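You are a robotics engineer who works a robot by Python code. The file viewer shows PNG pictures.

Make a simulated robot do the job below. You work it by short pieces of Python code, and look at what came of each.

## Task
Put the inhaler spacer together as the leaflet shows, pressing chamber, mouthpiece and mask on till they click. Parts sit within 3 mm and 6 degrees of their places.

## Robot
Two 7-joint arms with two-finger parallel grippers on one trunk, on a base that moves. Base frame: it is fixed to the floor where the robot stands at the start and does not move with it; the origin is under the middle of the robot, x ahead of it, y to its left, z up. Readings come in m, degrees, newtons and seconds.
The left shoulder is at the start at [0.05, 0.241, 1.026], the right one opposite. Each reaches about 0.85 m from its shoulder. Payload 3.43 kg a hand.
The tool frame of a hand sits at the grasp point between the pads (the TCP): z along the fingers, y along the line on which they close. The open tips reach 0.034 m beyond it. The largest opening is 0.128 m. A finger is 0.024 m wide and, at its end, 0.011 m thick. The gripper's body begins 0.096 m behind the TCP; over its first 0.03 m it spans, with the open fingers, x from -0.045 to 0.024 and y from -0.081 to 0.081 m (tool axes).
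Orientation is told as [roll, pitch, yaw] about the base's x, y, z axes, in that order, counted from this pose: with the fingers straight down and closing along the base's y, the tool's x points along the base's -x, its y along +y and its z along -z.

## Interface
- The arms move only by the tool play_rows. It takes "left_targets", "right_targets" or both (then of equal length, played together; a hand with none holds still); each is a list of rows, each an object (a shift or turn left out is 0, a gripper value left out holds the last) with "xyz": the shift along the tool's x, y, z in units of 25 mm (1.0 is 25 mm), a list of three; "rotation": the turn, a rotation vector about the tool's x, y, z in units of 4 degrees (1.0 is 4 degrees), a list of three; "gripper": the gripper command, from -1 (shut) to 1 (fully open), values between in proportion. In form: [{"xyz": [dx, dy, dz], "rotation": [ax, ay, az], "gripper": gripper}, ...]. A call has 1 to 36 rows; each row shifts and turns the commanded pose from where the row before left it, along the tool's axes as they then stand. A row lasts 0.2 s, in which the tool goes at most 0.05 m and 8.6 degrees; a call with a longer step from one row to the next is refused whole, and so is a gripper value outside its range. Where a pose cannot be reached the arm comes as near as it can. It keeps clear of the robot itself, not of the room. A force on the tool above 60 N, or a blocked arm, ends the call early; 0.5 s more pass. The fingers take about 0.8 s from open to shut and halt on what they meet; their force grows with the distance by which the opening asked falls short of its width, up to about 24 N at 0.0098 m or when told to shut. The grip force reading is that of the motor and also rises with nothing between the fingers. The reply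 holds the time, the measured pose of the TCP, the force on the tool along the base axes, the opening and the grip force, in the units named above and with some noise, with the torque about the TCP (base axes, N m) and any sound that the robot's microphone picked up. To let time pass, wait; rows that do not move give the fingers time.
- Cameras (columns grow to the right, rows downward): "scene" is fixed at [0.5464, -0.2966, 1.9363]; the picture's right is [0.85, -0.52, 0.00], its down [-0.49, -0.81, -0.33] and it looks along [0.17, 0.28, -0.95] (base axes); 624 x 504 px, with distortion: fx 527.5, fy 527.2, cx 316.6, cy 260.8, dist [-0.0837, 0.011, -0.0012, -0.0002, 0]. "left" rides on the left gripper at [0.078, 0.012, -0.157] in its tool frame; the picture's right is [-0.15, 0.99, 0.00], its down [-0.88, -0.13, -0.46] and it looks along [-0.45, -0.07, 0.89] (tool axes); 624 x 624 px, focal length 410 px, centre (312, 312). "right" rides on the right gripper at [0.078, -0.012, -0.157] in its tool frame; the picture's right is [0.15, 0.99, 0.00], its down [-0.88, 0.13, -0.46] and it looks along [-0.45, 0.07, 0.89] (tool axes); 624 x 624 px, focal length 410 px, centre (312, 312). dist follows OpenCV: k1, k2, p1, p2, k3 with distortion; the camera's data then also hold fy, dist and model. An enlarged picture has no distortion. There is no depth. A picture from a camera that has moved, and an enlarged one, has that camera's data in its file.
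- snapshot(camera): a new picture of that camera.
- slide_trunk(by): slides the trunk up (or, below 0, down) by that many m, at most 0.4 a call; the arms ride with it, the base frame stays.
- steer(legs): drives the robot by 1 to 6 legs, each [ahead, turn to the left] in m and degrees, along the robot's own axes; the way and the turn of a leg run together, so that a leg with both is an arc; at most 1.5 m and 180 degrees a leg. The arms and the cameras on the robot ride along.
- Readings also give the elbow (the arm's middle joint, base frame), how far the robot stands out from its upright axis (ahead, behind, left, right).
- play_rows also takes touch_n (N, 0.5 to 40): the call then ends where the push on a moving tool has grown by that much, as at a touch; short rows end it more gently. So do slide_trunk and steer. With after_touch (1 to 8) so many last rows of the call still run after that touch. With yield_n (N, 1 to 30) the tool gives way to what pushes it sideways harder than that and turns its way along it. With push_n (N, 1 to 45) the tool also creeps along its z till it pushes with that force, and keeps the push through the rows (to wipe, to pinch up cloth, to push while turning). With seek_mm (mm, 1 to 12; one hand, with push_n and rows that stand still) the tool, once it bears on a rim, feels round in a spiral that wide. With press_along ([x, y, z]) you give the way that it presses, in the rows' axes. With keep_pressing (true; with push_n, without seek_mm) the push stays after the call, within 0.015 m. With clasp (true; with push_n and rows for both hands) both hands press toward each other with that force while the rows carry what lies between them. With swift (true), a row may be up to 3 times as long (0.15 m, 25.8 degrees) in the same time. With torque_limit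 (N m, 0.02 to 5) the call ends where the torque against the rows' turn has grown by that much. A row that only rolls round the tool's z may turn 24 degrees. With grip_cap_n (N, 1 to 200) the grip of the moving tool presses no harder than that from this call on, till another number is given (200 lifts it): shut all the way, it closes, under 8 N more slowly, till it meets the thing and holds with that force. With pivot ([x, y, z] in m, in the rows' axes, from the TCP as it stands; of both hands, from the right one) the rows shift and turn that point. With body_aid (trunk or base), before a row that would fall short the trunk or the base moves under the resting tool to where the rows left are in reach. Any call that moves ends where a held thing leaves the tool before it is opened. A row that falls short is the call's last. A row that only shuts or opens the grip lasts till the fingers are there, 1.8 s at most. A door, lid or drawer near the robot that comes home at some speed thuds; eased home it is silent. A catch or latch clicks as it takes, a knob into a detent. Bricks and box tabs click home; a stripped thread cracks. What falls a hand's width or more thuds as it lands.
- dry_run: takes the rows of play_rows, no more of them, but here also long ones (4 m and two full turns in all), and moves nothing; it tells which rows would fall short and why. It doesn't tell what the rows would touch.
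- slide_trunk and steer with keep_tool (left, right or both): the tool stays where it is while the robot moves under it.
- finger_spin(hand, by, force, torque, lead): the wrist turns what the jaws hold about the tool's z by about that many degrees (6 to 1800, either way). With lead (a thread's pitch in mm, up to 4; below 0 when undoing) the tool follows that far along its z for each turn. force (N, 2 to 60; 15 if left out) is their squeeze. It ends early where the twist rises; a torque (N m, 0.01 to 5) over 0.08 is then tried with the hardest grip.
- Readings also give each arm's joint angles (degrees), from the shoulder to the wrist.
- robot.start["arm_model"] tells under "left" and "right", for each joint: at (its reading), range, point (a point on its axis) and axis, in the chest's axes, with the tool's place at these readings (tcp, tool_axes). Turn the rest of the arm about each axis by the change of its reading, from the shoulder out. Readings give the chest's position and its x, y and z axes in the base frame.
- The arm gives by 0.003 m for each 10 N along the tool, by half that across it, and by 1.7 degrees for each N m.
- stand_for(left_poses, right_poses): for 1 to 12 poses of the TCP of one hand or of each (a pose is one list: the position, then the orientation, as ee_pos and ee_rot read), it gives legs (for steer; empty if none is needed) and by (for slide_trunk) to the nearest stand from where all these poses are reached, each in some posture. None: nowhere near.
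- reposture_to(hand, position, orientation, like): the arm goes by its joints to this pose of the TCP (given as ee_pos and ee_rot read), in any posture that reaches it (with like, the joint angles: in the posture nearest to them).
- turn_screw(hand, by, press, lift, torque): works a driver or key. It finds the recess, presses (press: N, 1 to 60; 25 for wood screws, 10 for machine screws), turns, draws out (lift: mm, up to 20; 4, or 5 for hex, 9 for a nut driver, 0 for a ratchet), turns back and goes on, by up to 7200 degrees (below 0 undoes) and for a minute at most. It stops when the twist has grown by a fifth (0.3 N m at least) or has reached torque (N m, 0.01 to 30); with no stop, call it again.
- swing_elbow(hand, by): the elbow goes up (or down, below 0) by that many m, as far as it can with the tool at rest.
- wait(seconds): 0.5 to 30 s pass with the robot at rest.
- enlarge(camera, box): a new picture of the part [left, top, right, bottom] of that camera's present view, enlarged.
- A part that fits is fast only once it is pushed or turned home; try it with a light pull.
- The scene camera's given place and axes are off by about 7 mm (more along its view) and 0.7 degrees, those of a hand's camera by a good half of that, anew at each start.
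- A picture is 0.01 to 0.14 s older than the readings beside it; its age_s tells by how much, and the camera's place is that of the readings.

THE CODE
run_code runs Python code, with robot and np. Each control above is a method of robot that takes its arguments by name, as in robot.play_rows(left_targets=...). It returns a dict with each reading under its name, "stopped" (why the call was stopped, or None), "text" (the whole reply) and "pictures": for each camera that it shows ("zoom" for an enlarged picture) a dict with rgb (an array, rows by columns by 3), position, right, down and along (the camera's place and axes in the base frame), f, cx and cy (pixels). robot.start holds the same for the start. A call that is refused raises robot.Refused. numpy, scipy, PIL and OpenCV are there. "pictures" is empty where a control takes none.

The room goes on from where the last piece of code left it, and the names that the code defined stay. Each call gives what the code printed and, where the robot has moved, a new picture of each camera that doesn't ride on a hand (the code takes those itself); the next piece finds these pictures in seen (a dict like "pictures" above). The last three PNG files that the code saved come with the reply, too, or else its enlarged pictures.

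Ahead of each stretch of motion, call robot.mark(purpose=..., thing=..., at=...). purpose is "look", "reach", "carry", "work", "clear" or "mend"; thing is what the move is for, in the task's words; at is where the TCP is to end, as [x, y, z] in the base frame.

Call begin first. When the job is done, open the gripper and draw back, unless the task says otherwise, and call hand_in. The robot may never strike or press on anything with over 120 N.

Request:
begin()

```text
The code runs in /workdir/runs/start0.
time_s: 0.0
left_ee_pos: [0.3655, 0.2447, 1.1147]
left_ee_rot: [0.0, 0.0, 0.0]
left_contact_force: [0.4, 0.4, 0.4]
left_moment: [-0.01, -0.01, -0.01]
left_grip_width: 0.1278
left_grip_force: 0.0
left_joint angles: [-14.1, 144.2, 44.8, 91.9, 144.1, -101.6, 37.1]
left_elbow: [0.128, 0.4115, 1.2752]
right_ee_pos: [0.2936, -0.0824, 1.1738]
right_ee_rot: [0.0, 0.0, 0.0]
right_contact_force: [0.1, 0.2, 0.0]
right_moment: [-0.01, -0.01, 0.02]
right_grip_width: 0.1278
right_grip_force: 0.1
right_joint angles: [144.8, 21.7, -85.9, 83.6, 142.3, -115.2, 76.3]
right_elbow: [0.2191, -0.3385, 1.2668]
trunk travel left (down, up): [-0.197, 0.204]
robot x, y, heading: [-0.0003, 0.0007, -0.1]
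stands out: [0.413, 0.28, 0.486, 0.4]
chest position: [0.0006, 0.0004, 1.0254]
chest axes: [[1.0, 0.0, 0.0], [0.0, 1.0, 0.0], [0.0, 0.0, 1.0]]
at 0 s; pictures: scene
```

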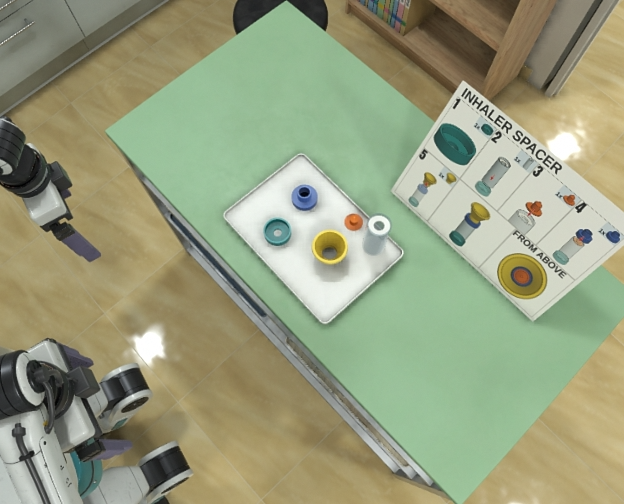

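```python
from PIL import Image
import cv2
def save(p,name): Image.fromarray(np.asarray(p['rgb']).astype('uint8')).save(name)
r=robot.enlarge(camera='scene',box=[384,70,624,330]); save(r['pictures']['zoom'],'leaf.png')
print({k:v for k,v in r['pictures']['zoom'].items() if k!='rgb'}, r['pictures']['zoom']['rgb'].shape)
r=robot.enlarge(camera='scene',box=[250,160,410,290]); save(r['pictures']['zoom'],'parts.png'); Z0=r['pictures']['zoom']
print({k:v for k,v in r['pictures']['zoom'].items() if k!='rgb'}, r['pictures']['zoom']['rgb'].shape)
print({k:v for k,v in robot.start.items() if k!='pictures'})
```

```text
{'position': array([ 0.5464, -0.2966,  1.9363]), 'right': array([ 0.8519, -0.5237,  0.    ]), 'down': array([-0.4949, -0.8051, -0.3268]), 'along': array([ 0.1712,  0.2784, -0.9451]), 'f': 982.6, 'cx': -12.8, 'cy': 369.4, 'age_s': 0.04} (503, 624, 3)
{'position': array([ 0.5464, -0.2966,  1.9363]), 'right': array([ 0.8519, -0.5237,  0.    ]), 'down': array([-0.4949, -0.8051, -0.3268]), 'along': array([ 0.1712,  0.2784, -0.9451]), 'f': 2031.6, 'cx': 259.8, 'cy': 390.1, 'age_s': 0.04} (503, 624, 3)
{'stopped': None, 'text': 'time_s: 0.0\nleft_ee_pos: [0.3655, 0.2447, 1.1147]\nleft_ee_rot: [0.0, 0.0, 0.0]\nleft_contact_force: [0.4, 0.4, 0.4]\nleft_moment: [-0.01, -0.01, -0.01]\nleft_grip_width: 0.1278\nleft_grip_force: 0.0\nleft_joint angles: [-14.1, 144.2, 44.8, 91.9, 144.1, -101.6, 37.1]\nleft_elbow: [0.128, 0.4115, 1.2752]\nright_ee_pos: [0.2936, -0.0824, 1.1738]\nright_ee_rot: [0.0, 0.0, 0.0]\nright_contact_force: [0.1, 0.2, 0.0]\nright_moment: [-0.01, -0.01, 0.02]\nright_grip_width: 0.1278\nright_grip_force: 0.1\nright_joint angles: [144.8, 21.7, -85.9, 83.6, 142.3, -115.2, 76.3]\nright_elbow: [0.2191, -0.3385, 1.2668]\ntrunk travel left (down, up): [-0.197, 0.204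]\nrobot x, y, heading: [-0.0003, 0.0007, -0.1]\nstands out: [0.413, 0.28, 0.486, 0.4]\nchest position: [0.0006, 0.0004, 1.0254]\nchest axes: [[1.0, 0.0, 0.0], [0.0, 1.0, 0.0], [0.0, 0.0, 1.0]]', 'time_s': 0.0, 'left_ee_pos': [0.3655, 0.2447, 1.1147], 'left_ee_rot': [0.0, 0.0, 0.0], 'left_contact_force': [0.4, 0.4, 0.4], 'left_moment': [-0.01, -0.01, -0.01], 'left_grip_width': 0.1278, 'left_grip_force': 0.0, 'left_joint angles': [-14.1, 144.2, 44.8, 91.9, 144.1, -101.6, 37.1], 'left_elbow': [0.128, 0.4115, 1.2752], 'right_ee_pos': [0.2936, -0.0824, 1.1738], 'right_ee_rot': [0.0, 0.0, 0.0], 'right_contact_force': [0.1, 0.2, 0.0], 'right_moment': [-0.01, -0.01, 0.02], 'right_grip_width': 0.1278, 'right_grip_force': 0.1, 'right_joint angles': [144.8, 21.7, -85.9, 83.6, 142.3, -115.2, 76.3], 'right_elbow': [0.2191, -0.3385, 1.2668], 'trunk travel left (down, up)': [-0.197, 0.204], 'robot x, y, heading': [-0.0003, 0.0007, -0.1], 'stands out': [0.413, 0.28, 0.486, 0.4], 'chest position': [0.0006, 0.0004, 1.0254], 'chest axes': [[1.0, 0.0, 0.0], [0.0, 1.0, 0.0], [0.0, 0.0, 1.0]], 'arm_model': {'left': {'at': [-14.08, 144.16, 44.84, 91.94, 144.12, -101.6, 37.12], 'range': [[-66.0, 170.0], [-23.0, 147.0], [-147.0, 147.0], [2.0, 144.0], [-164.0, 164.0], [-115.0, 115.0], [-172.0, 172.0]], 'point': [[0.05, 0.1767, 0.0], [0.05, 0.2411, 0.0], [0.0683, 0.2956, 0.0731], [0.1269, 0.4112, 0.2483], [0.2063, 0.3658, 0.2835], [0.3657, 0.2452, 0.3246], [0.3657, 0.2452, 0.2696]], 'axis': [[0.0, -1.0, 0.0], [0.97, 0.0, -0.2432], [-0.1972, -0.5855, -0.7864], [0.583, 0.5749, -0.5742], [-0.7811, 0.5911, -0.2012], [-0.6035, -0.7974, 0.0002], [0.0, 0.0002, 1.0]], 'slides': [False, False, False, False, False, False, False], 'tcp': [0.3657, 0.2451, 0.0886], 'tool_axes': [[-1.0, 0.0, 0.0], [0.0, 1.0, -0.0002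], [0.0, -0.0002, -1.0]]}, 'right': {'at': [144.81, 21.74, -85.94, 83.59, 142.32, -115.17, 76.35], 'range': [[-66.0, 170.0], [-23.0, 147.0], [-147.0, 147.0], [2.0, 144.0], [-164.0, 164.0], [-115.0, 115.0], [-172.0, 172.0]], 'point': [[0.05, -0.1768, 0.0], [0.05, -0.2412, 0.0], [0.0998, -0.2756, 0.0706], [0.219, -0.3374, 0.2422], [0.2498, -0.2624, 0.2974], [0.2934, -0.083, 0.3841], [0.2934, -0.083, 0.3291]], 'axis': [[0.0, -1.0, 0.0], [0.8173, 0.0, -0.5762], [0.5352, -0.3704, 0.7592], [-0.8304, -0.0658, 0.5533], [0.2137, 0.8794, 0.4253], [0.9717, -0.2361, -0.0001], [-0.0001, 0.0001, -1.0]], 'slides': [False, False, False, False, False, False, False], 'tcp': [0.2934, -0.083, 0.1481], 'tool_axes': [[-1.0, 0.0001, 0.0001], [0.0001, 1.0, 0.0001], [-0.0001, 0.0001, -1.0]]}}}
at 0 s; pictures: leaf.png, parts.png
```

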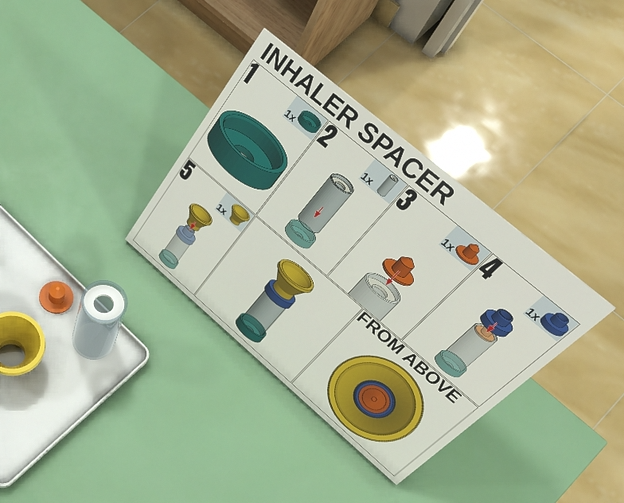

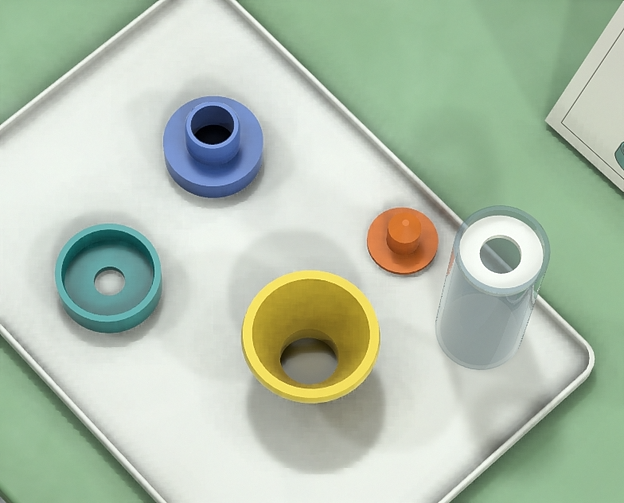

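```python
for i,b in enumerate([[425,95,535,205],[495,170,615,280],[400,160,520,260]]):
    r=robot.enlarge(camera='scene',box=b); save(r['pictures']['zoom'],f'leaf{i}.png')
```

```text
at 0 s; pictures: leaf0.png, leaf1.png, leaf2.png
```

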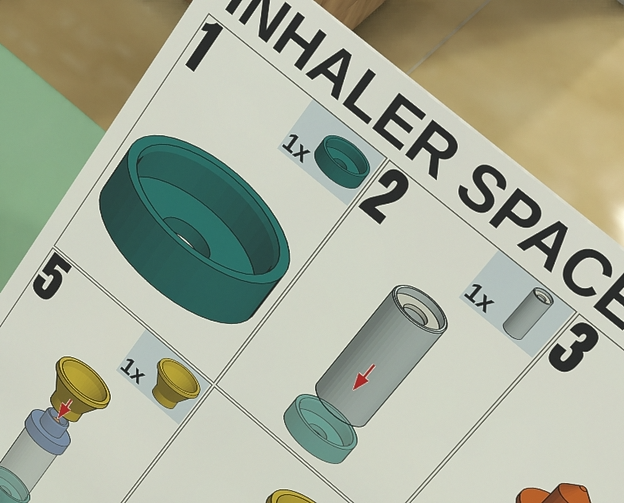

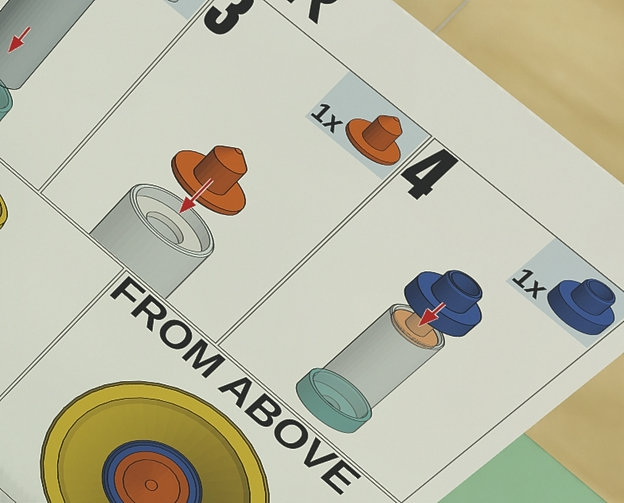

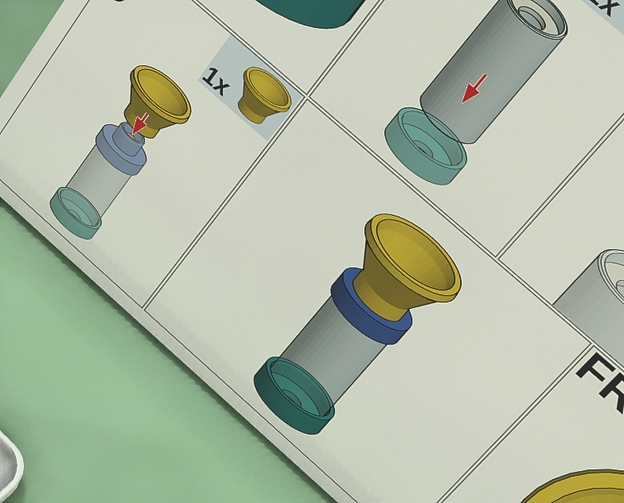

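```python
L0=robot.snapshot(camera='left')['pictures']['left']; R0=robot.snapshot(camera='right')['pictures']['right']
save(L0,'l.png'); save(R0,'r.png')
for p in (L0,R0): print({k:v for k,v in p.items() if k!='rgb'})
print({k:v for k,v in robot.start['pictures']['scene'].items() if k!='rgb'})
```

```text
{'position': array([0.2884, 0.2577, 1.2709]), 'right': array([1.474e-01, 9.890e-01, 6.000e-04]), 'down': array([ 0.8804, -0.1315,  0.4556]), 'along': array([ 0.4506, -0.0666, -0.8902]), 'f': 410.1, 'cx': 312.0, 'cy': 312.0, 'age_s': 0.02}
{'position': array([ 0.2154, -0.0938,  1.3307]), 'right': array([-0.1464,  0.9892, -0.0015]), 'down': array([0.8808, 0.1311, 0.4551]), 'along': array([ 0.4504,  0.0654, -0.8904]), 'f': 410.1, 'cx': 312.0, 'cy': 312.0, 'age_s': 0.029}
{'position': array([ 0.5464, -0.2966,  1.9363]), 'right': array([ 0.8519, -0.5237,  0.    ]), 'down': array([-0.4949, -0.8051, -0.3268]), 'along': array([ 0.1712,  0.2784, -0.9451]), 'f': 527.5, 'cx': 316.6, 'cy': 260.8, 'fy': 527.2, 'dist': array([-0.0837,  0.011 , -0.0012, -0.0002,  0.    ]), 'model': 'radial', 'age_s': 0.04}
at 0 s; pictures: l.png, r.png
```

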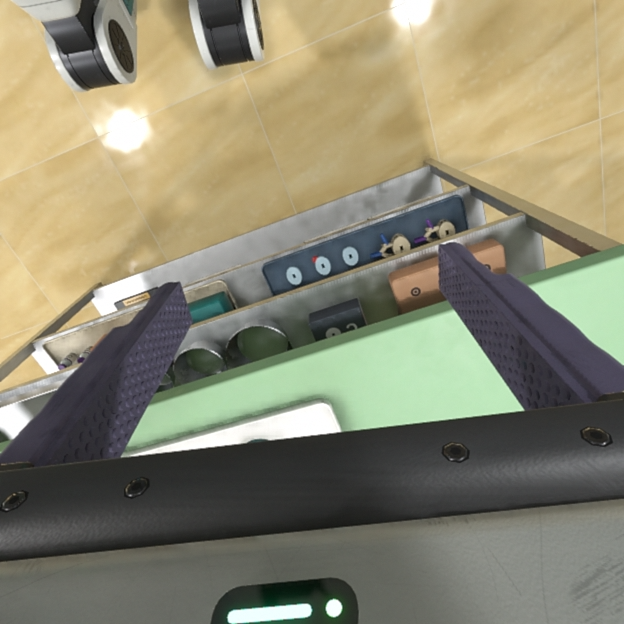

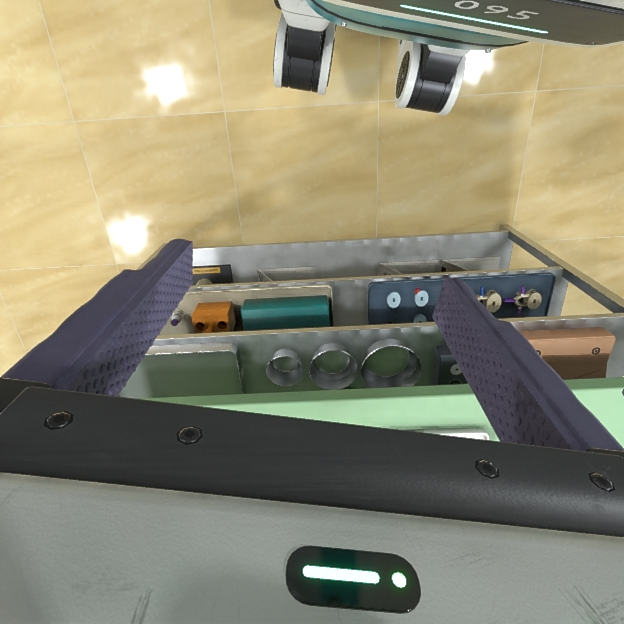

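```python
S0=robot.start['pictures']['scene']
def ray(p,u,v):
    if 'dist' in p and p.get('dist') is not None:
        K=np.array([[p['f'],0,p['cx']],[0,p['fy'],p['cy']],[0,0,1.]])
        x,y=cv2.undistortPoints(np.array([[[u,v]]],float),K,np.array(p['dist']))[0,0]
    else: x=(u-p['cx'])/p['f']; y=(v-p['cy'])/p['f']
    d=np.array(p['along'])+x*np.array(p['right'])+y*np.array(p['down'])
    return np.array(p['position']),d/np.linalg.norm(d)
def atz(p,u,v,z):
    o,d=ray(p,u,v); return o+d*(z-o[2])/d[2]
def proj(p,X):
    X=np.atleast_2d(X)-np.array(p['position'])
    zc=X@np.array(p['along']); x=X@np.array(p['right'])/zc; y=X@np.array(p['down'])/zc
    return np.stack([p['cx']+p['f']*x,p['cy']+p['f']*y],-1)
def tri(rays):
    A=np.zeros((3,3));b=np.zeros(3)
    for o,d in rays:
        M=np.eye(3)-np.outer(d,d);A+=M;b+=M@o
    X=np.linalg.solve(A,b)
    return X,[np.linalg.norm(np.cross(X-o,d)) for o,d in rays]
print(tri([ray(S0,223.5,215),ray(L0,329,402)]))
print(tri([ray(S0,223.5,215),ray(R0,486,432)]))
for z in (0.8,0.85,0.9):
    print(z,'edge',atz(S0,106,131,z),atz(S0,452,503,z),atz(L0,620,247,z),atz(L0,160,393,z),atz(R0,200,396,z),atz(R0,600,379,z))
a=robot.enlarge(camera='left',box=[270,370,374,474])['pictures']['zoom']; save(a,'a.png')
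b=robot.enlarge(camera='scene',box=[200,180,304,264])['pictures']['zoom']; save(b,'b.png')
```

```text
(array([0.62355513, 0.22615115, 0.85877517]), [np.float64(0.004399389502760431), np.float64(0.004399389502760465)])
(array([0.62030021, 0.2290788 , 0.85505588]), [np.float64(0.004856454924884333), np.float64(0.004856454924884236)])
0.8 edge [0.4791312  0.61531943 0.8       ] [ 0.71404007 -0.54366323  0.8       ] [0.4948609  0.59890457 0.8       ] [ 0.62364999 -0.01241257  0.8       ] [ 0.66219085 -0.21229346  0.8       ] [0.53461731 0.41377822 0.8       ]
0.85 edge [0.48209119 0.57519273 0.85      ] [ 0.70666349 -0.53279184  0.85      ] [0.47293895 0.56267558 0.85      ] [0.58805326 0.01626789 0.85      ] [ 0.62009636 -0.20112957  0.85      ] [0.50454219 0.36595664 0.85      ]
0.9 edge [0.48505118 0.53506603 0.9       ] [ 0.69928691 -0.52192045  0.9       ] [0.451017  0.5264466 0.9      ] [0.55245653 0.04494835 0.9       ] [ 0.57800188 -0.18996569  0.9       ] [0.47446707 0.31813507 0.9       ]
at 0 s; pictures: a.png, b.png
```

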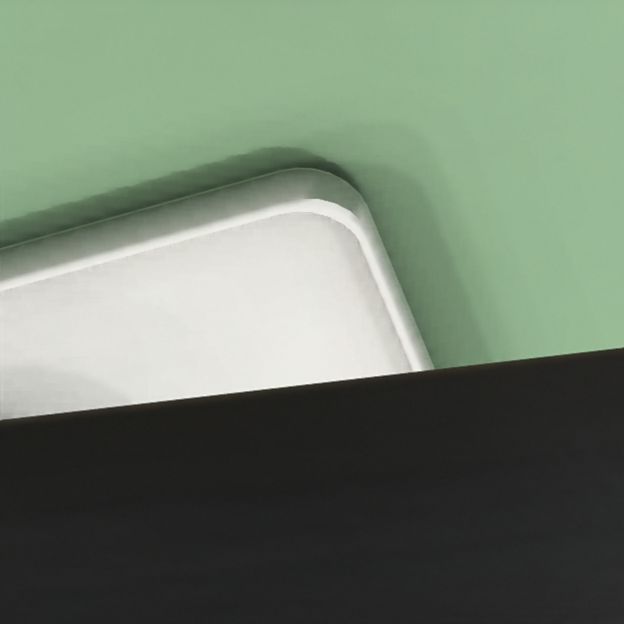

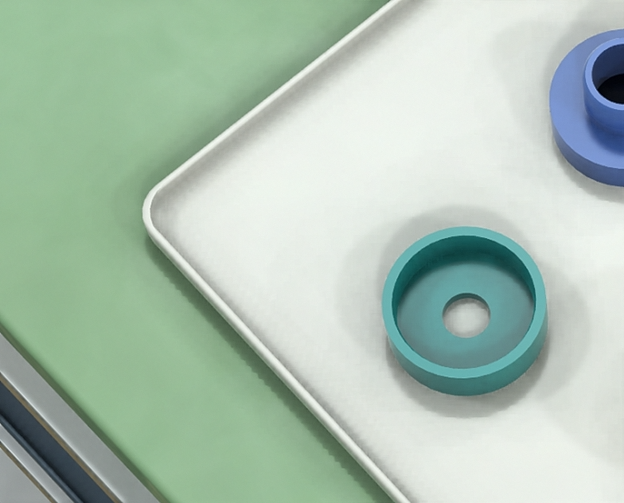

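```python
ZA=robot.enlarge(camera='scene',box=[300,200,404,284])['pictures']['zoom']; save(ZA,'a.png')
ZB=robot.enlarge(camera='scene',box=[240,172,344,256])['pictures']['zoom']; save(ZB,'b.png')
for n,(u,v) in dict(cap=(109,284),mouth=(213,153),valve=(402,242),mask=(309,363),chamber=(480,325)).items(): print(n,atz(Z0,u,v,0.848))
for u,v in [(223,215),(302,153),(404,253),(325,324),(392,189),(533,320)]: print(atz(S0,u,v,0.85))
```

```text
cap [0.70332063 0.12477178 0.848     ]
mouth [0.79758798 0.16468653 0.848     ]
valve [0.86169396 0.05830178 0.848     ]
mask [0.77595734 0.02322023 0.848     ]
chamber [ 0.87173174 -0.00848064  0.848     ]
[0.62069475 0.22687054 0.85      ]
[0.8544881  0.27002841 0.85      ]
[ 0.91611051 -0.06168433  0.85      ]
[ 0.68474699 -0.10527137  0.85      ]
[0.98180291 0.08129723 0.85      ]
[ 1.06576096 -0.33189007  0.85      ]
at 0 s; pictures: a.png, b.png
```

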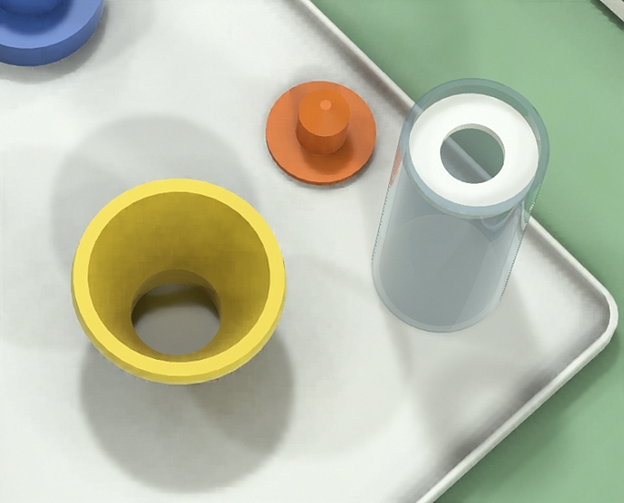

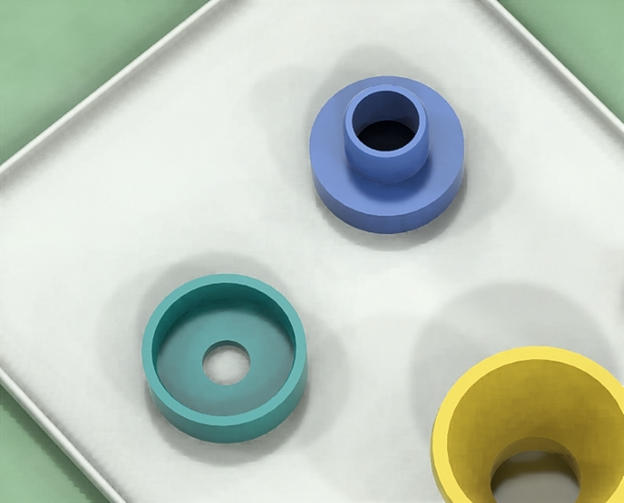

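```python
from scipy.optimize import least_squares
def fitrings(obs,x0,rings,fixed={}):
    # obs: list of (pic, ringname, pts); rings: name->(r,z); fixed: name-> set of 'r','z'
    names=list(rings); keys=[(n,k) for n in names for k in (0,1) if 'rz'[k] not in fixed.get(n,'')]
    def unpack(x):
        R={n:list(rings[n]) for n in names}
        for (n,k),v in zip(keys,x[2:]): R[n][k]=v
        return x[:2],R
    def res(x):
        c,R=unpack(x); out=[]
        for p,n,pts in obs:
            for u,v in pts:
                P=atz(p,u,v,R[n][1]); out.append(np.linalg.norm(P[:2]-c)-R[n][0])
        return np.array(out)*1000
    s=least_squares(res,list(x0)+[rings[n][k] for n,k in keys],x_scale=0.001,loss='soft_l1',f_scale=0.3)
    c,R=unpack(s.x); return c,R,np.sqrt(np.mean(s.fun**2))
def show(c,R,e,z0=0): print(np.round(c,4),{n:(round(2000*r,1),round((z-z0)*1000,1)) for n,(r,z) in R.items()},round(e,2))
def circ(c,r,z,n=120):
    t=np.linspace(0,2*np.pi,n,endpoint=False); return np.stack([c[0]+r*np.cos(t),c[1]+r*np.sin(t),np.full(n,z)],-1)
def overlay(p,items,name,s=2):
    im=cv2.resize(np.asarray(p['rgb']).astype('uint8'),None,fx=s,fy=s,interpolation=cv2.INTER_CUBIC)
    for c,R in items:
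        for n,(r,z) in R.items():
            for u,v in proj(p,circ(c,r,z,72)): cv2.circle(im,(int(round(u*s)),int(round(v*s))),1,(255,0,0),-1)
    Image.fromarray(im).save(name)
z0=0.848
ch=fitrings([(ZA,'bot',[(372,268),(378,296),(400,321),(438,331),(475,322),(497,298)]),(ZA,'top',[(476,78),(400,147),(549,148),(473,217),(423,96),(528,98)]),(ZA,'hole',[(441,153),(505,153),(473,123),(473,184)])],[.87,0],dict(bot=(.025,z0),top=(.025,z0+.1),hole=(.01,z0+.1)),dict(bot='z'));show(*ch,z0)
va=fitrings([(ZA,'bot',[(320,184),(285,172),(356,172)]),(ZA,'disc',[(266,131),(376,131),(320,81),(320,181)]),(ZA,'stemb',[(297,132),(347,132),(322,155)]),(ZA,'stemt',[(298,113),(350,113),(323,137),(324,89)])],[.86,.06],dict(bot=(.02,z0),disc=(.02,z0+.002),stemb=(.01,z0+.002),stemt=(.01,z0+.02)),dict(bot='z',disc='z'));show(*va,z0)
ma=fitrings([(ZA,'bot',[(133,322),(176,283),(219,322),(147,294),(205,294)]),(ZA,'top',[(72,278),(286,278),(178,179),(178,376)]),(ZA,'topin',[(88,278),(270,278),(178,192),(178,363)]),(ZA,'neck',[(176,269),(131,312),(221,312),(176,355)])],[.776,.023],dict(bot=(.015,z0),top=(.035,z0+.04),topin=(.03,z0+.04),neck=(.015,z0+.015)),dict(bot='z'));show(*ma,z0)
ca=fitrings([(ZB,'bot',[(225,443),(180,430),(270,430),(158,409),(293,407)]),(ZB,'top',[(141,350),(307,350),(224,274),(224,426)]),(ZB,'topin',[(152,350),(296,350),(224,283),(224,416)]),(ZB,'hole',[(202,363),(250,363),(226,340),(226,385)])],[.70,.125],dict(bot=(.03,z0),top=(.03,z0+.02),topin=(.026,z0+.02),hole=(.009,z0+.003)),dict(bot='z'));show(*ca,z0)
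mo=fitrings([(ZB,'bot',[(387,234),(345,222),(430,221),(322,198),(452,197)]),(ZB,'top',[(310,146),(465,146),(387,75),(387,215)]),(ZB,'tubet',[(345,121),(428,121),(386,85),(386,158)]),(ZB,'tubein',[(353,121),(419,121),(386,91),(386,151)]),(ZB,'tubeb',[(386,184),(345,146),(429,146)])],[.797,.164],dict(bot=(.03,z0),top=(.03,z0+.02),tubet=(.015,z0+.04),tubein=(.012,z0+.04),tubeb=(.015,z0+.02)),dict(bot='z'));show(*mo,z0)
overlay(ZA,[ch[:2],va[:2],ma[:2]],'a.png'); overlay(ZB,[ca[:2],mo[:2]],'b.png')
```

```text
[ 0.8691 -0.0106] {'bot': (np.float64(48.2), 0.0), 'top': (np.float64(50.2), np.float64(117.4)), 'hole': (np.float64(22.0), np.float64(111.8))} 0.39
[0.8622 0.0587] {'bot': (np.float64(41.4), 0.0), 'disc': (np.float64(41.0), 2.0), 'stemb': (np.float64(19.0), np.float64(1.5)), 'stemt': (np.float64(19.3), np.float64(18.6))} 0.2
[0.7756 0.0228] {'bot': (np.float64(31.6), 0.0), 'top': (np.float64(74.9), np.float64(48.9)), 'topin': (np.float64(64.4), np.float64(48.6)), 'neck': (np.float64(33.1), np.float64(12.4))} 0.19
[0.7037 0.1246] {'bot': (np.float64(60.3), 0.0), 'top': (np.float64(60.6), np.float64(17.1)), 'topin': (np.float64(52.8), np.float64(17.4)), 'hole': (np.float64(17.9), np.float64(4.4))} 0.18
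[0.7974 0.1635] {'bot': (np.float64(55.8), 0.0), 'top': (np.float64(58.1), np.float64(19.3)), 'tubet': (np.float64(30.2), np.float64(38.5)), 'tubein': (np.float64(24.5), np.float64(38.9)), 'tubeb': (np.float64(31.6), np.float64(18.1))} 0.2
at 0 s; pictures: a.png, b.png
```

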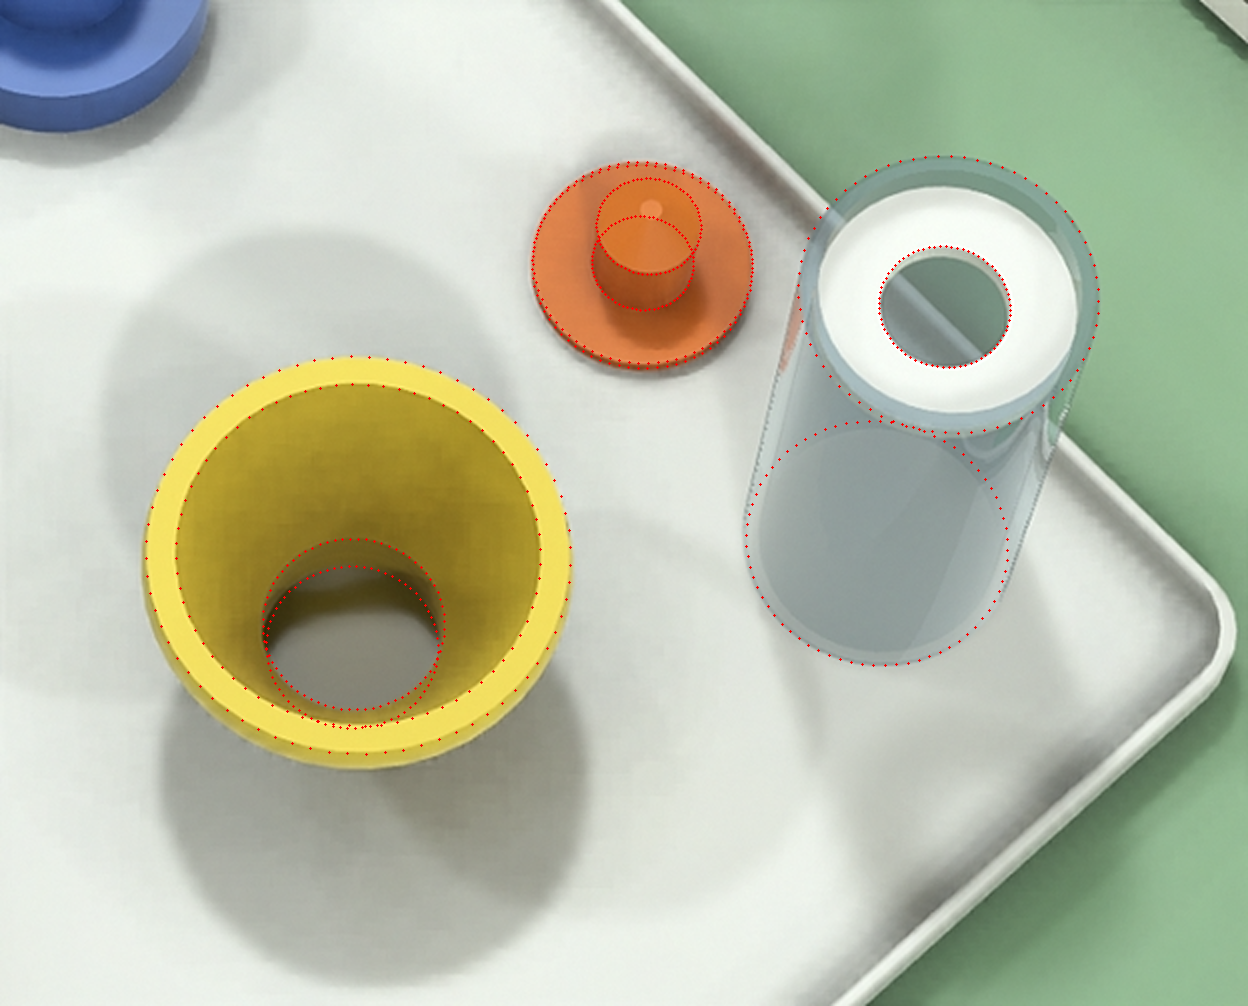

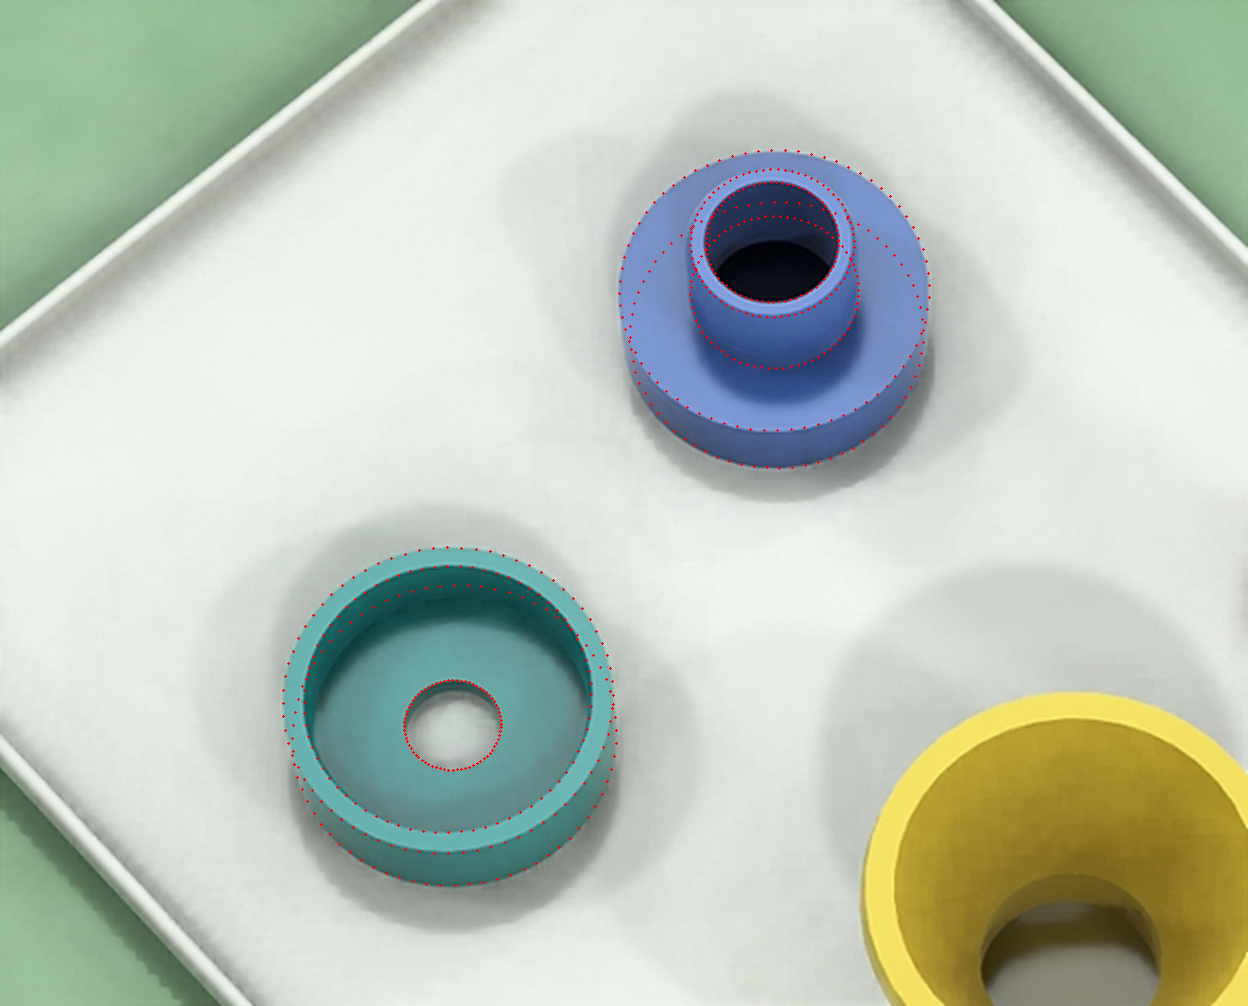

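```python
for z in (0.05,0.1):
    print('wheels',atz(R0,428,114,z),atz(R0,302,94,z),atz(L0,95,90,z),atz(L0,228,67,z))
print('body',atz(R0,480,50,0.25),atz(R0,480,50,0.35))
for z in (0.0,0.1,0.2): print('shelf',z,atz(R0,505,229,z),atz(R0,200,250,z),atz(L0,428,162,z),atz(L0,95,288,z))
print(tri([ray(R0,505,227),ray(L0,428,161)]))
for yaw in (0,-30,-60,-90):
    P=[[.869,-.011,.96,0,0,yaw],[.869,-.011,1.08,0,0,yaw],[.862,.059,.89,0,0,yaw],[.797,.164,.9,0,0,yaw],[.776,.023,.9,0,0,yaw],[.704,.125,.95,0,0,yaw],[.704,.125,1.1,0,0,yaw]]
    print(yaw,robot.stand_for(left_poses=P)['text'])
for yaw in (0,30,60):
    P=[[.869,-.011,.96,0,0,yaw],[.869,-.011,1.08,0,0,yaw],[.862,.059,.89,0,0,yaw],[.797,.164,.9,0,0,yaw],[.776,.023,.9,0,0,yaw],[.704,.125,.95,0,0,yaw],[.704,.125,1.1,0,0,yaw]]
    print('R',yaw,robot.stand_for(right_poses=P)['text'])
```

```text
wheels [0.19663884 0.2312981  0.05      ] [ 0.19928924 -0.12593476  0.05      ] [ 0.17675827 -0.29923881  0.05      ] [0.17754167 0.0575102  0.05      ]
wheels [0.1973713  0.21860589 0.1       ] [ 0.19991822 -0.12468018  0.1       ] [ 0.18133038 -0.27643027  0.1       ] [0.1820817  0.06570865 0.1       ]
body [0.05784494 0.25999085 0.25      ] [0.07242392 0.22725366 0.35      ]
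shelf 0.0 [0.49046469 0.58886598 0.        ] [ 0.71118314 -0.4054849   0.        ] [0.49319524 0.57190854 0.        ] [ 0.73331026 -0.54906316  0.        ]
shelf 0.1 [0.46979401 0.53756471 0.1       ] [ 0.67392582 -0.38206227  0.1       ] [0.47708105 0.54718523 0.1       ] [ 0.69830276 -0.48558349  0.1       ]
shelf 0.2 [0.44912333 0.48626344 0.2       ] [ 0.63666851 -0.35863964  0.2       ] [0.46096686 0.52246192 0.2       ] [ 0.66329527 -0.42210381  0.2       ]
(array([0.47799462, 0.55985938, 0.05120909]), [np.float64(0.004271947299643804), np.float64(0.004271947299643835)])
0 legs: [[0.0, -14.0], [0.3092, 0.0], [0.0, -1.0]]
by: 0.2
-30 legs: [[0.0, -14.0], [0.3092, 0.0], [0.0, -1.0]]
by: 0.2
-60 legs: [[0.0, -14.0], [0.3092, 0.0], [0.0, -1.0]]
by: 0.2
-90 legs: [[0.0, -14.0], [0.3092, 0.0], [0.0, -1.0]]
by: 0.2
R 0 legs: [[0.0, 33.7], [0.2704, 0.0], [0.0, -3.7]]
by: 0.2
R 30 legs: [[0.0, 33.7], [0.2704, 0.0], [0.0, -3.7]]
by: 0.2
R 60 legs: [[0.0, 33.7], [0.2704, 0.0], [0.0, -3.7]]
by: 0.2
at 0 s; pictures: scene
```

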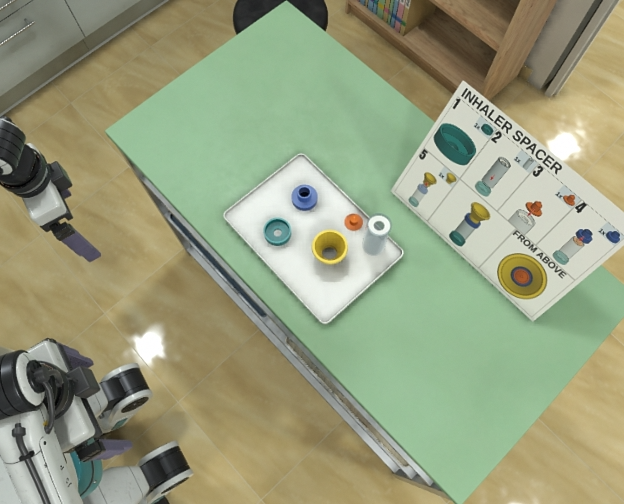

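```python
print(tri([ray(R0,430,75),ray(L0,226,25)]),tri([ray(R0,304,55),ray(L0,90,50)]))
print(tri([ray(R0,430,75),ray(S0,125,390)]),tri([ray(R0,304,55),ray(S0,163,470)]))
print(tri([ray(L0,226,25),ray(S0,125,390)]),tri([ray(L0,90,50),ray(S0,163,470)]))
print(atz(S0,148,385,0.09),atz(S0,188,460,0.09))
a=robot.enlarge(camera='scene',box=[0,300,252,504])['pictures']['zoom']; save(a,'a.png')
from scipy.spatial.transform import Rotation as Rot
AM=robot.start['arm_model']
def fk(h,q):
    m=AM[h];R=np.eye(3);t=np.zeros(3);pts=[]
    for i in range(7):
        p=np.array(m['point'][i]);pts.append(R@p+t)
        Ri=Rot.from_rotvec(np.array(m['axis'][i])*np.radians(q[i]-m['at'][i])).as_matrix()
        t=R@(p-Ri@p)+t;R=R@Ri
    return R@np.array(m['tcp'])+t,R@np.array(m['tool_axes']).T,pts
_,_,pts=fk('left',AM['left']['at']);print(np.linalg.norm(pts[3]-pts[1]),np.linalg.norm(pts[5]-pts[3]))
```

```text
(array([0.13996281, 0.12705761, 0.39573697]), [np.float64(0.006293341688839944), np.float64(0.006293341688839943)]) (array([ 0.14218424, -0.12327151,  0.40005655]), [np.float64(0.005008650789847189), np.float64(0.005008650789847165)])
(array([0.12572284, 0.13942696, 0.31532955]), [np.float64(0.007990285658902084), np.float64(0.007990285658902078)]) (array([ 0.12670227, -0.13020702,  0.32255741]), [np.float64(0.0067941468404861234), np.float64(0.0067941468404861816)])
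(array([0.13837181, 0.12000874, 0.35923942]), [np.float64(0.0019468532378794571), np.float64(0.0019468532378793685)]) (array([ 0.13810284, -0.13950118,  0.36719185]), [np.float64(0.003740868005633456), np.float64(0.003740868005633438)])
[0.143736   0.16465772 0.09      ] [ 0.14854929 -0.12691341  0.09      ]
0.31064531221314123 0.30067113263497713
at 0 s; pictures: a.png
```

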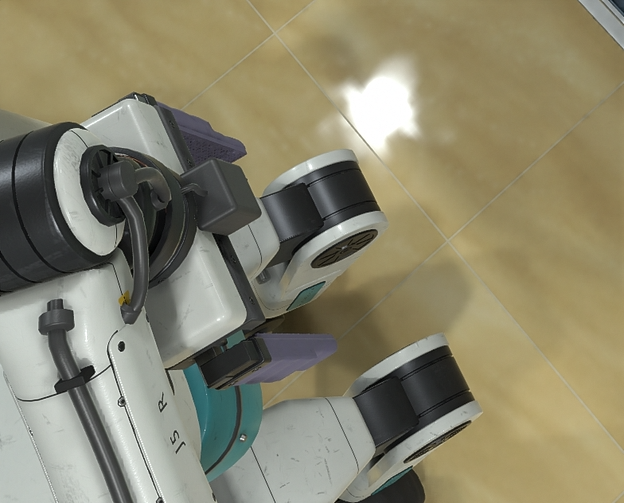

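```python
RD=np.diag([-1.,1,-1])
def Rof(rpy): return Rot.from_euler('xyz',rpy,degrees=True).as_matrix()@RD
def ik(h,P,R,q0):
    rg=np.array(AM[h]['range']);mid=rg.mean(1);half=(rg[:,1]-rg[:,0])/2
    def res(q):
        p,r,_=fk(h,q); return np.r_[(p-P)*1000,Rot.from_matrix(r@R.T).as_rotvec()*300,((q-mid)/half)**3*1.0]
    s=least_squares(res,np.clip(q0,rg[:,0]+1,rg[:,1]-1),bounds=(rg[:,0],rg[:,1]),max_nfev=60)
    return s.x,np.linalg.norm(s.fun[:6]),np.min(np.minimum(s.x-rg[:,0],rg[:,1]-s.x))
PP=[[.869,-.011,.96],[.869,-.011,1.07],[.862,.059,.89],[.797,.164,.9],[.776,.023,.9],[.704,.125,.95],[.704,.125,1.1]]
for d,a,up in [(.24,-28,0),(.24,-28,.16),(.22,-28,.16)]:
    ar=np.radians(a);B=np.array([d*np.sin(ar)/ar,d*(1-np.cos(ar))/ar,1.0254+up]);Rb=Rot.from_euler('z',a,degrees=True).as_matrix()
    print(d,a,up);q=np.array(AM['left']['at'])
    for P in PP:
        q,e,m=ik('left',Rb.T@(np.array(P)-B),RD,q);print('  ',P,np.round(q),round(e,1),round(m))
```

```text
0.24 -28 0
   [0.869, -0.011, 0.96] [-51. 141.  52.  67. 121. -92.  19.] 0.0 6
   [0.869, -0.011, 1.07] [ -56.  147.   79.   47.  106. -115.   15.] 0.4 0
   [0.862, 0.059, 0.89] [-46. 131.  39.  81. 119. -81.  17.] 0.0 16
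   [0.797, 0.164, 0.9] [-14. 116.  14.  99. 114. -85.  14.] 0.0 30
   [0.776, 0.023, 0.9] [-38. 128.  40. 101. 118. -81.  34.] 0.0 19
   [0.704, 0.125, 0.95] [  3. 118.  12. 117. 122. -90.  29.] 0.0 25
   [0.704, 0.125, 1.1] [   0.  129.   27.   95.  134. -108.   22.] 0.0 7
0.24 -28 0.16
   [0.869, -0.011, 0.96] [-62. 139.  43.  77. 118. -70.  22.] 0.0 4
   [0.869, -0.011, 1.07] [-54. 140.  49.  72. 120. -85.  21.] 0.0 7
   [0.862, 0.059, 0.89] [-61. 133.  31.  83. 117. -59.  18.] 0.0 5
   [0.797, 0.164, 0.9] [-35. 112.  12. 102. 104. -62.  18.] 0.0 31
   [0.776, 0.023, 0.9] [-54. 131.  31. 104. 108. -57.  38.] 0.0 12
   [0.704, 0.125, 0.95] [-12. 109.   2. 125.  99. -71.  36.] 0.0 19
   [0.704, 0.125, 1.1] [  3. 117.  11. 118. 121. -89.  29.] 0.0 26
0.22 -28 0.16
   [0.869, -0.011, 0.96] [-65. 141.  45.  70. 120. -72.  19.] 0.0 1
   [0.869, -0.011, 1.07] [-57. 142.  51.  65. 120. -87.  18.] 0.0 5
   [0.862, 0.059, 0.89] [-65. 135.  33.  77. 120. -60.  14.] 0.0 1
   [0.797, 0.164, 0.9] [-41. 116.  15.  98. 108. -61.  15.] 0.0 25
   [0.776, 0.023, 0.9] [-57. 132.  33.  99. 110. -58.  35.] 0.0 9
   [0.704, 0.125, 0.95] [-19. 110.   9. 121. 101. -70.  34.] 0.0 23
   [0.704, 0.125, 1.1] [ -3. 118.  15. 114. 120. -89.  28.] 0.0 26
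at 0 s; pictures: none, as the robot has not moved
```

```python
def brief(r):
    global last
    last=r
    print('t',r['time_s'],'pos',r['left_ee_pos'],'rot',r['left_ee_rot'],'F',r['left_contact_force'],'M',r['left_moment'],'w',r['left_grip_width'],'gf',r['left_grip_force'],'q',r['left_joint angles'],'stop',r['stopped'])
    known=('time_s','left_','right_','trunk','robot x','stands','chest')
    for l in r['text'].split('\n'):
        if not l.startswith(known) or 'mean' in l: print('   >',l)
def snap(name=None):
    p=robot.snapshot(camera='left')['pictures']['left']; p['tcp']=np.array(last['left_ee_pos']);p['rot']=np.array(last['left_ee_rot'])
    if name: save(p,name)
    return p
robot.mark(purpose='reach',thing='chamber',at=[0.869,-0.011,0.96])
brief(robot.steer(legs=[[0.26,-28]]))
brief(robot.slide_trunk(by=0.11,keep_tool='left'))
print(last['text'])
L1=snap('l.png')
```

```text
t 2.0 pos [0.6887, -0.0196, 1.1155] rot [0.0, 0.0, -28.0] F [-0.4, -0.5, 0.4] M [-0.01, -0.02, 0.01] w 0.1278 gf 0.1 q [-14.1, 144.3, 44.9, 91.8, 144.2, -101.6, 37.1] stop None
t 4.2 pos [0.691, -0.0199, 1.1138] rot [0.0, 0.0, -28.0] F [0.1, -0.6, 0.1] M [0.0, 0.03, 0.03] w 0.1278 gf 0.1 q [-17.5, 138.1, 39.7, 110.2, 136.8, -85.4, 42.8] stop None
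time_s: 4.2
left_ee_pos: [0.691, -0.0199, 1.1138]
left_ee_rot: [0.0, 0.0, -28.0]
left_contact_force: [0.1, -0.6, 0.1]
left_moment: [0.0, 0.03, 0.03]
left_grip_width: 0.1278
left_grip_force: 0.1
left_joint angles: [-17.5, 138.1, 39.7, 110.2, 136.8, -85.4, 42.8]
left_elbow: [0.5801, 0.258, 1.3586]
right_ee_pos: [0.4728, -0.2753, 1.284]
right_ee_rot: [0.0, 0.0, -28.2]
right_contact_force: [0.5, 0.1, 0.0]
right_moment: [-0.02, -0.02, 0.01]
right_grip_width: 0.1278
right_grip_force: 0.1
right_joint angles: [144.7, 21.8, -85.9, 83.6, 142.2, -115.2, 76.3]
right_elbow: [0.2839, -0.4631, 1.3745]
trunk travel left (down, up): [-0.307, 0.094]
robot x, y, heading: [0.2507, -0.0655, -27.9]
stands out: [0.414, 0.28, 0.513, 0.4]
chest position: [0.2527, -0.0639, 1.1352]
chest axes: [[0.8826, -0.47, 0.0], [0.47, 0.8826, 0.0], [0.0, 0.0, 1.0]]
at 4 s; pictures: scene, l.png
```

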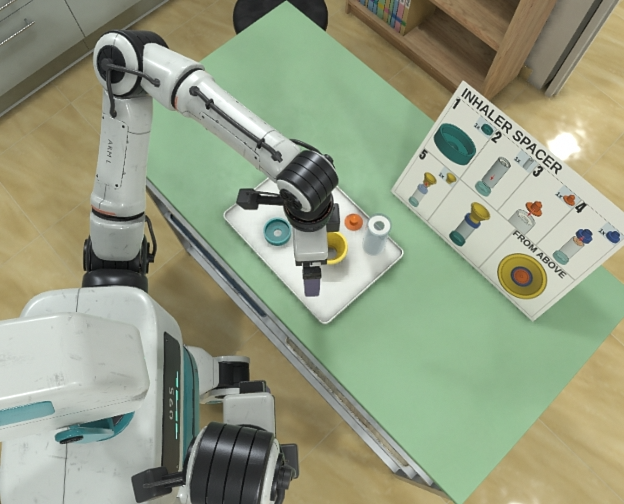

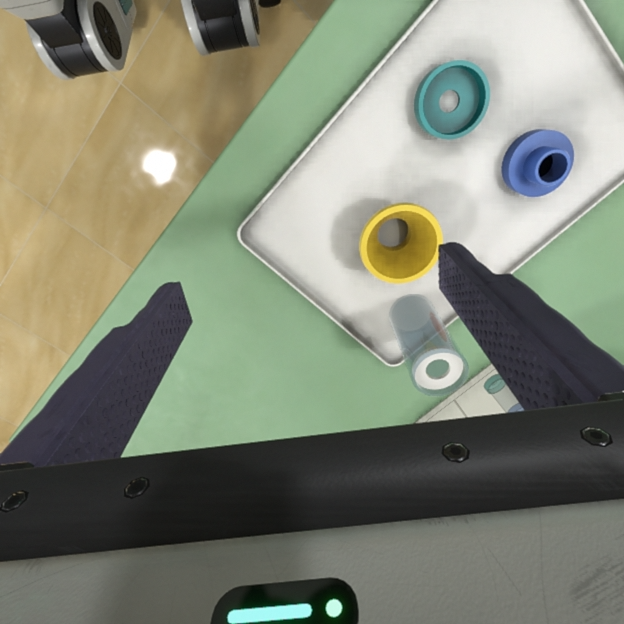

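```python
def zoom(box,name=None,cam='left'):
    p=robot.enlarge(camera=cam,box=[int(b) for b in box])['pictures']['zoom'];p['tcp']=np.array(last['left_ee_pos']);p['rot']=np.array(last['left_ee_rot']);p['cam']=cam
    if name: save(p,name)
    return p
A1=zoom([400,48,504,152],'a.png');B1=zoom([487,111,591,215],'b.png');C1=zoom([370,285,490,405],'c.png');D1=zoom([349,191,453,295])
for p in (L1,A1,B1,C1): print({k:v for k,v in p.items() if k!='rgb'})
```

```text
{'position': array([0.6287, 0.0266, 1.2709]), 'right': array([5.936e-01, 8.047e-01, 5.000e-04]), 'down': array([ 0.7165, -0.5287,  0.455 ]), 'along': array([ 0.3665, -0.2697, -0.8904]), 'f': 410.1, 'cx': 312.0, 'cy': 312.0, 'age_s': 0.037, 'tcp': array([ 0.691 , -0.0199,  1.1138]), 'rot': array([  0.,   0., -28.])}
{'position': array([0.6287, 0.0266, 1.2709]), 'right': array([5.936e-01, 8.047e-01, 5.000e-04]), 'down': array([ 0.7165, -0.5287,  0.455 ]), 'along': array([ 0.3665, -0.2697, -0.8904]), 'f': 2460.7, 'cx': -528.0, 'cy': 1584.0, 'age_s': 0.037, 'tcp': array([ 0.691 , -0.0199,  1.1138]), 'rot': array([  0.,   0., -28.]), 'cam': 'left'}
{'position': array([0.6287, 0.0266, 1.2709]), 'right': array([5.936e-01, 8.047e-01, 5.000e-04]), 'down': array([ 0.7165, -0.5287,  0.455 ]), 'along': array([ 0.3665, -0.2697, -0.8904]), 'f': 2460.7, 'cx': -1050.0, 'cy': 1206.0, 'age_s': 0.037, 'tcp': array([ 0.691 , -0.0199,  1.1138]), 'rot': array([  0.,   0., -28.]), 'cam': 'left'}
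{'position': array([0.6287, 0.0266, 1.2709]), 'right': array([5.936e-01, 8.047e-01, 5.000e-04]), 'down': array([ 0.7165, -0.5287,  0.455 ]), 'along': array([ 0.3665, -0.2697, -0.8904]), 'f': 2132.6, 'cx': -301.6, 'cy': 140.4, 'age_s': 0.037, 'tcp': array([ 0.691 , -0.0199,  1.1138]), 'rot': array([  0.,   0., -28.]), 'cam': 'left'}
at 4 s; pictures: a.png, b.png, c.png
```

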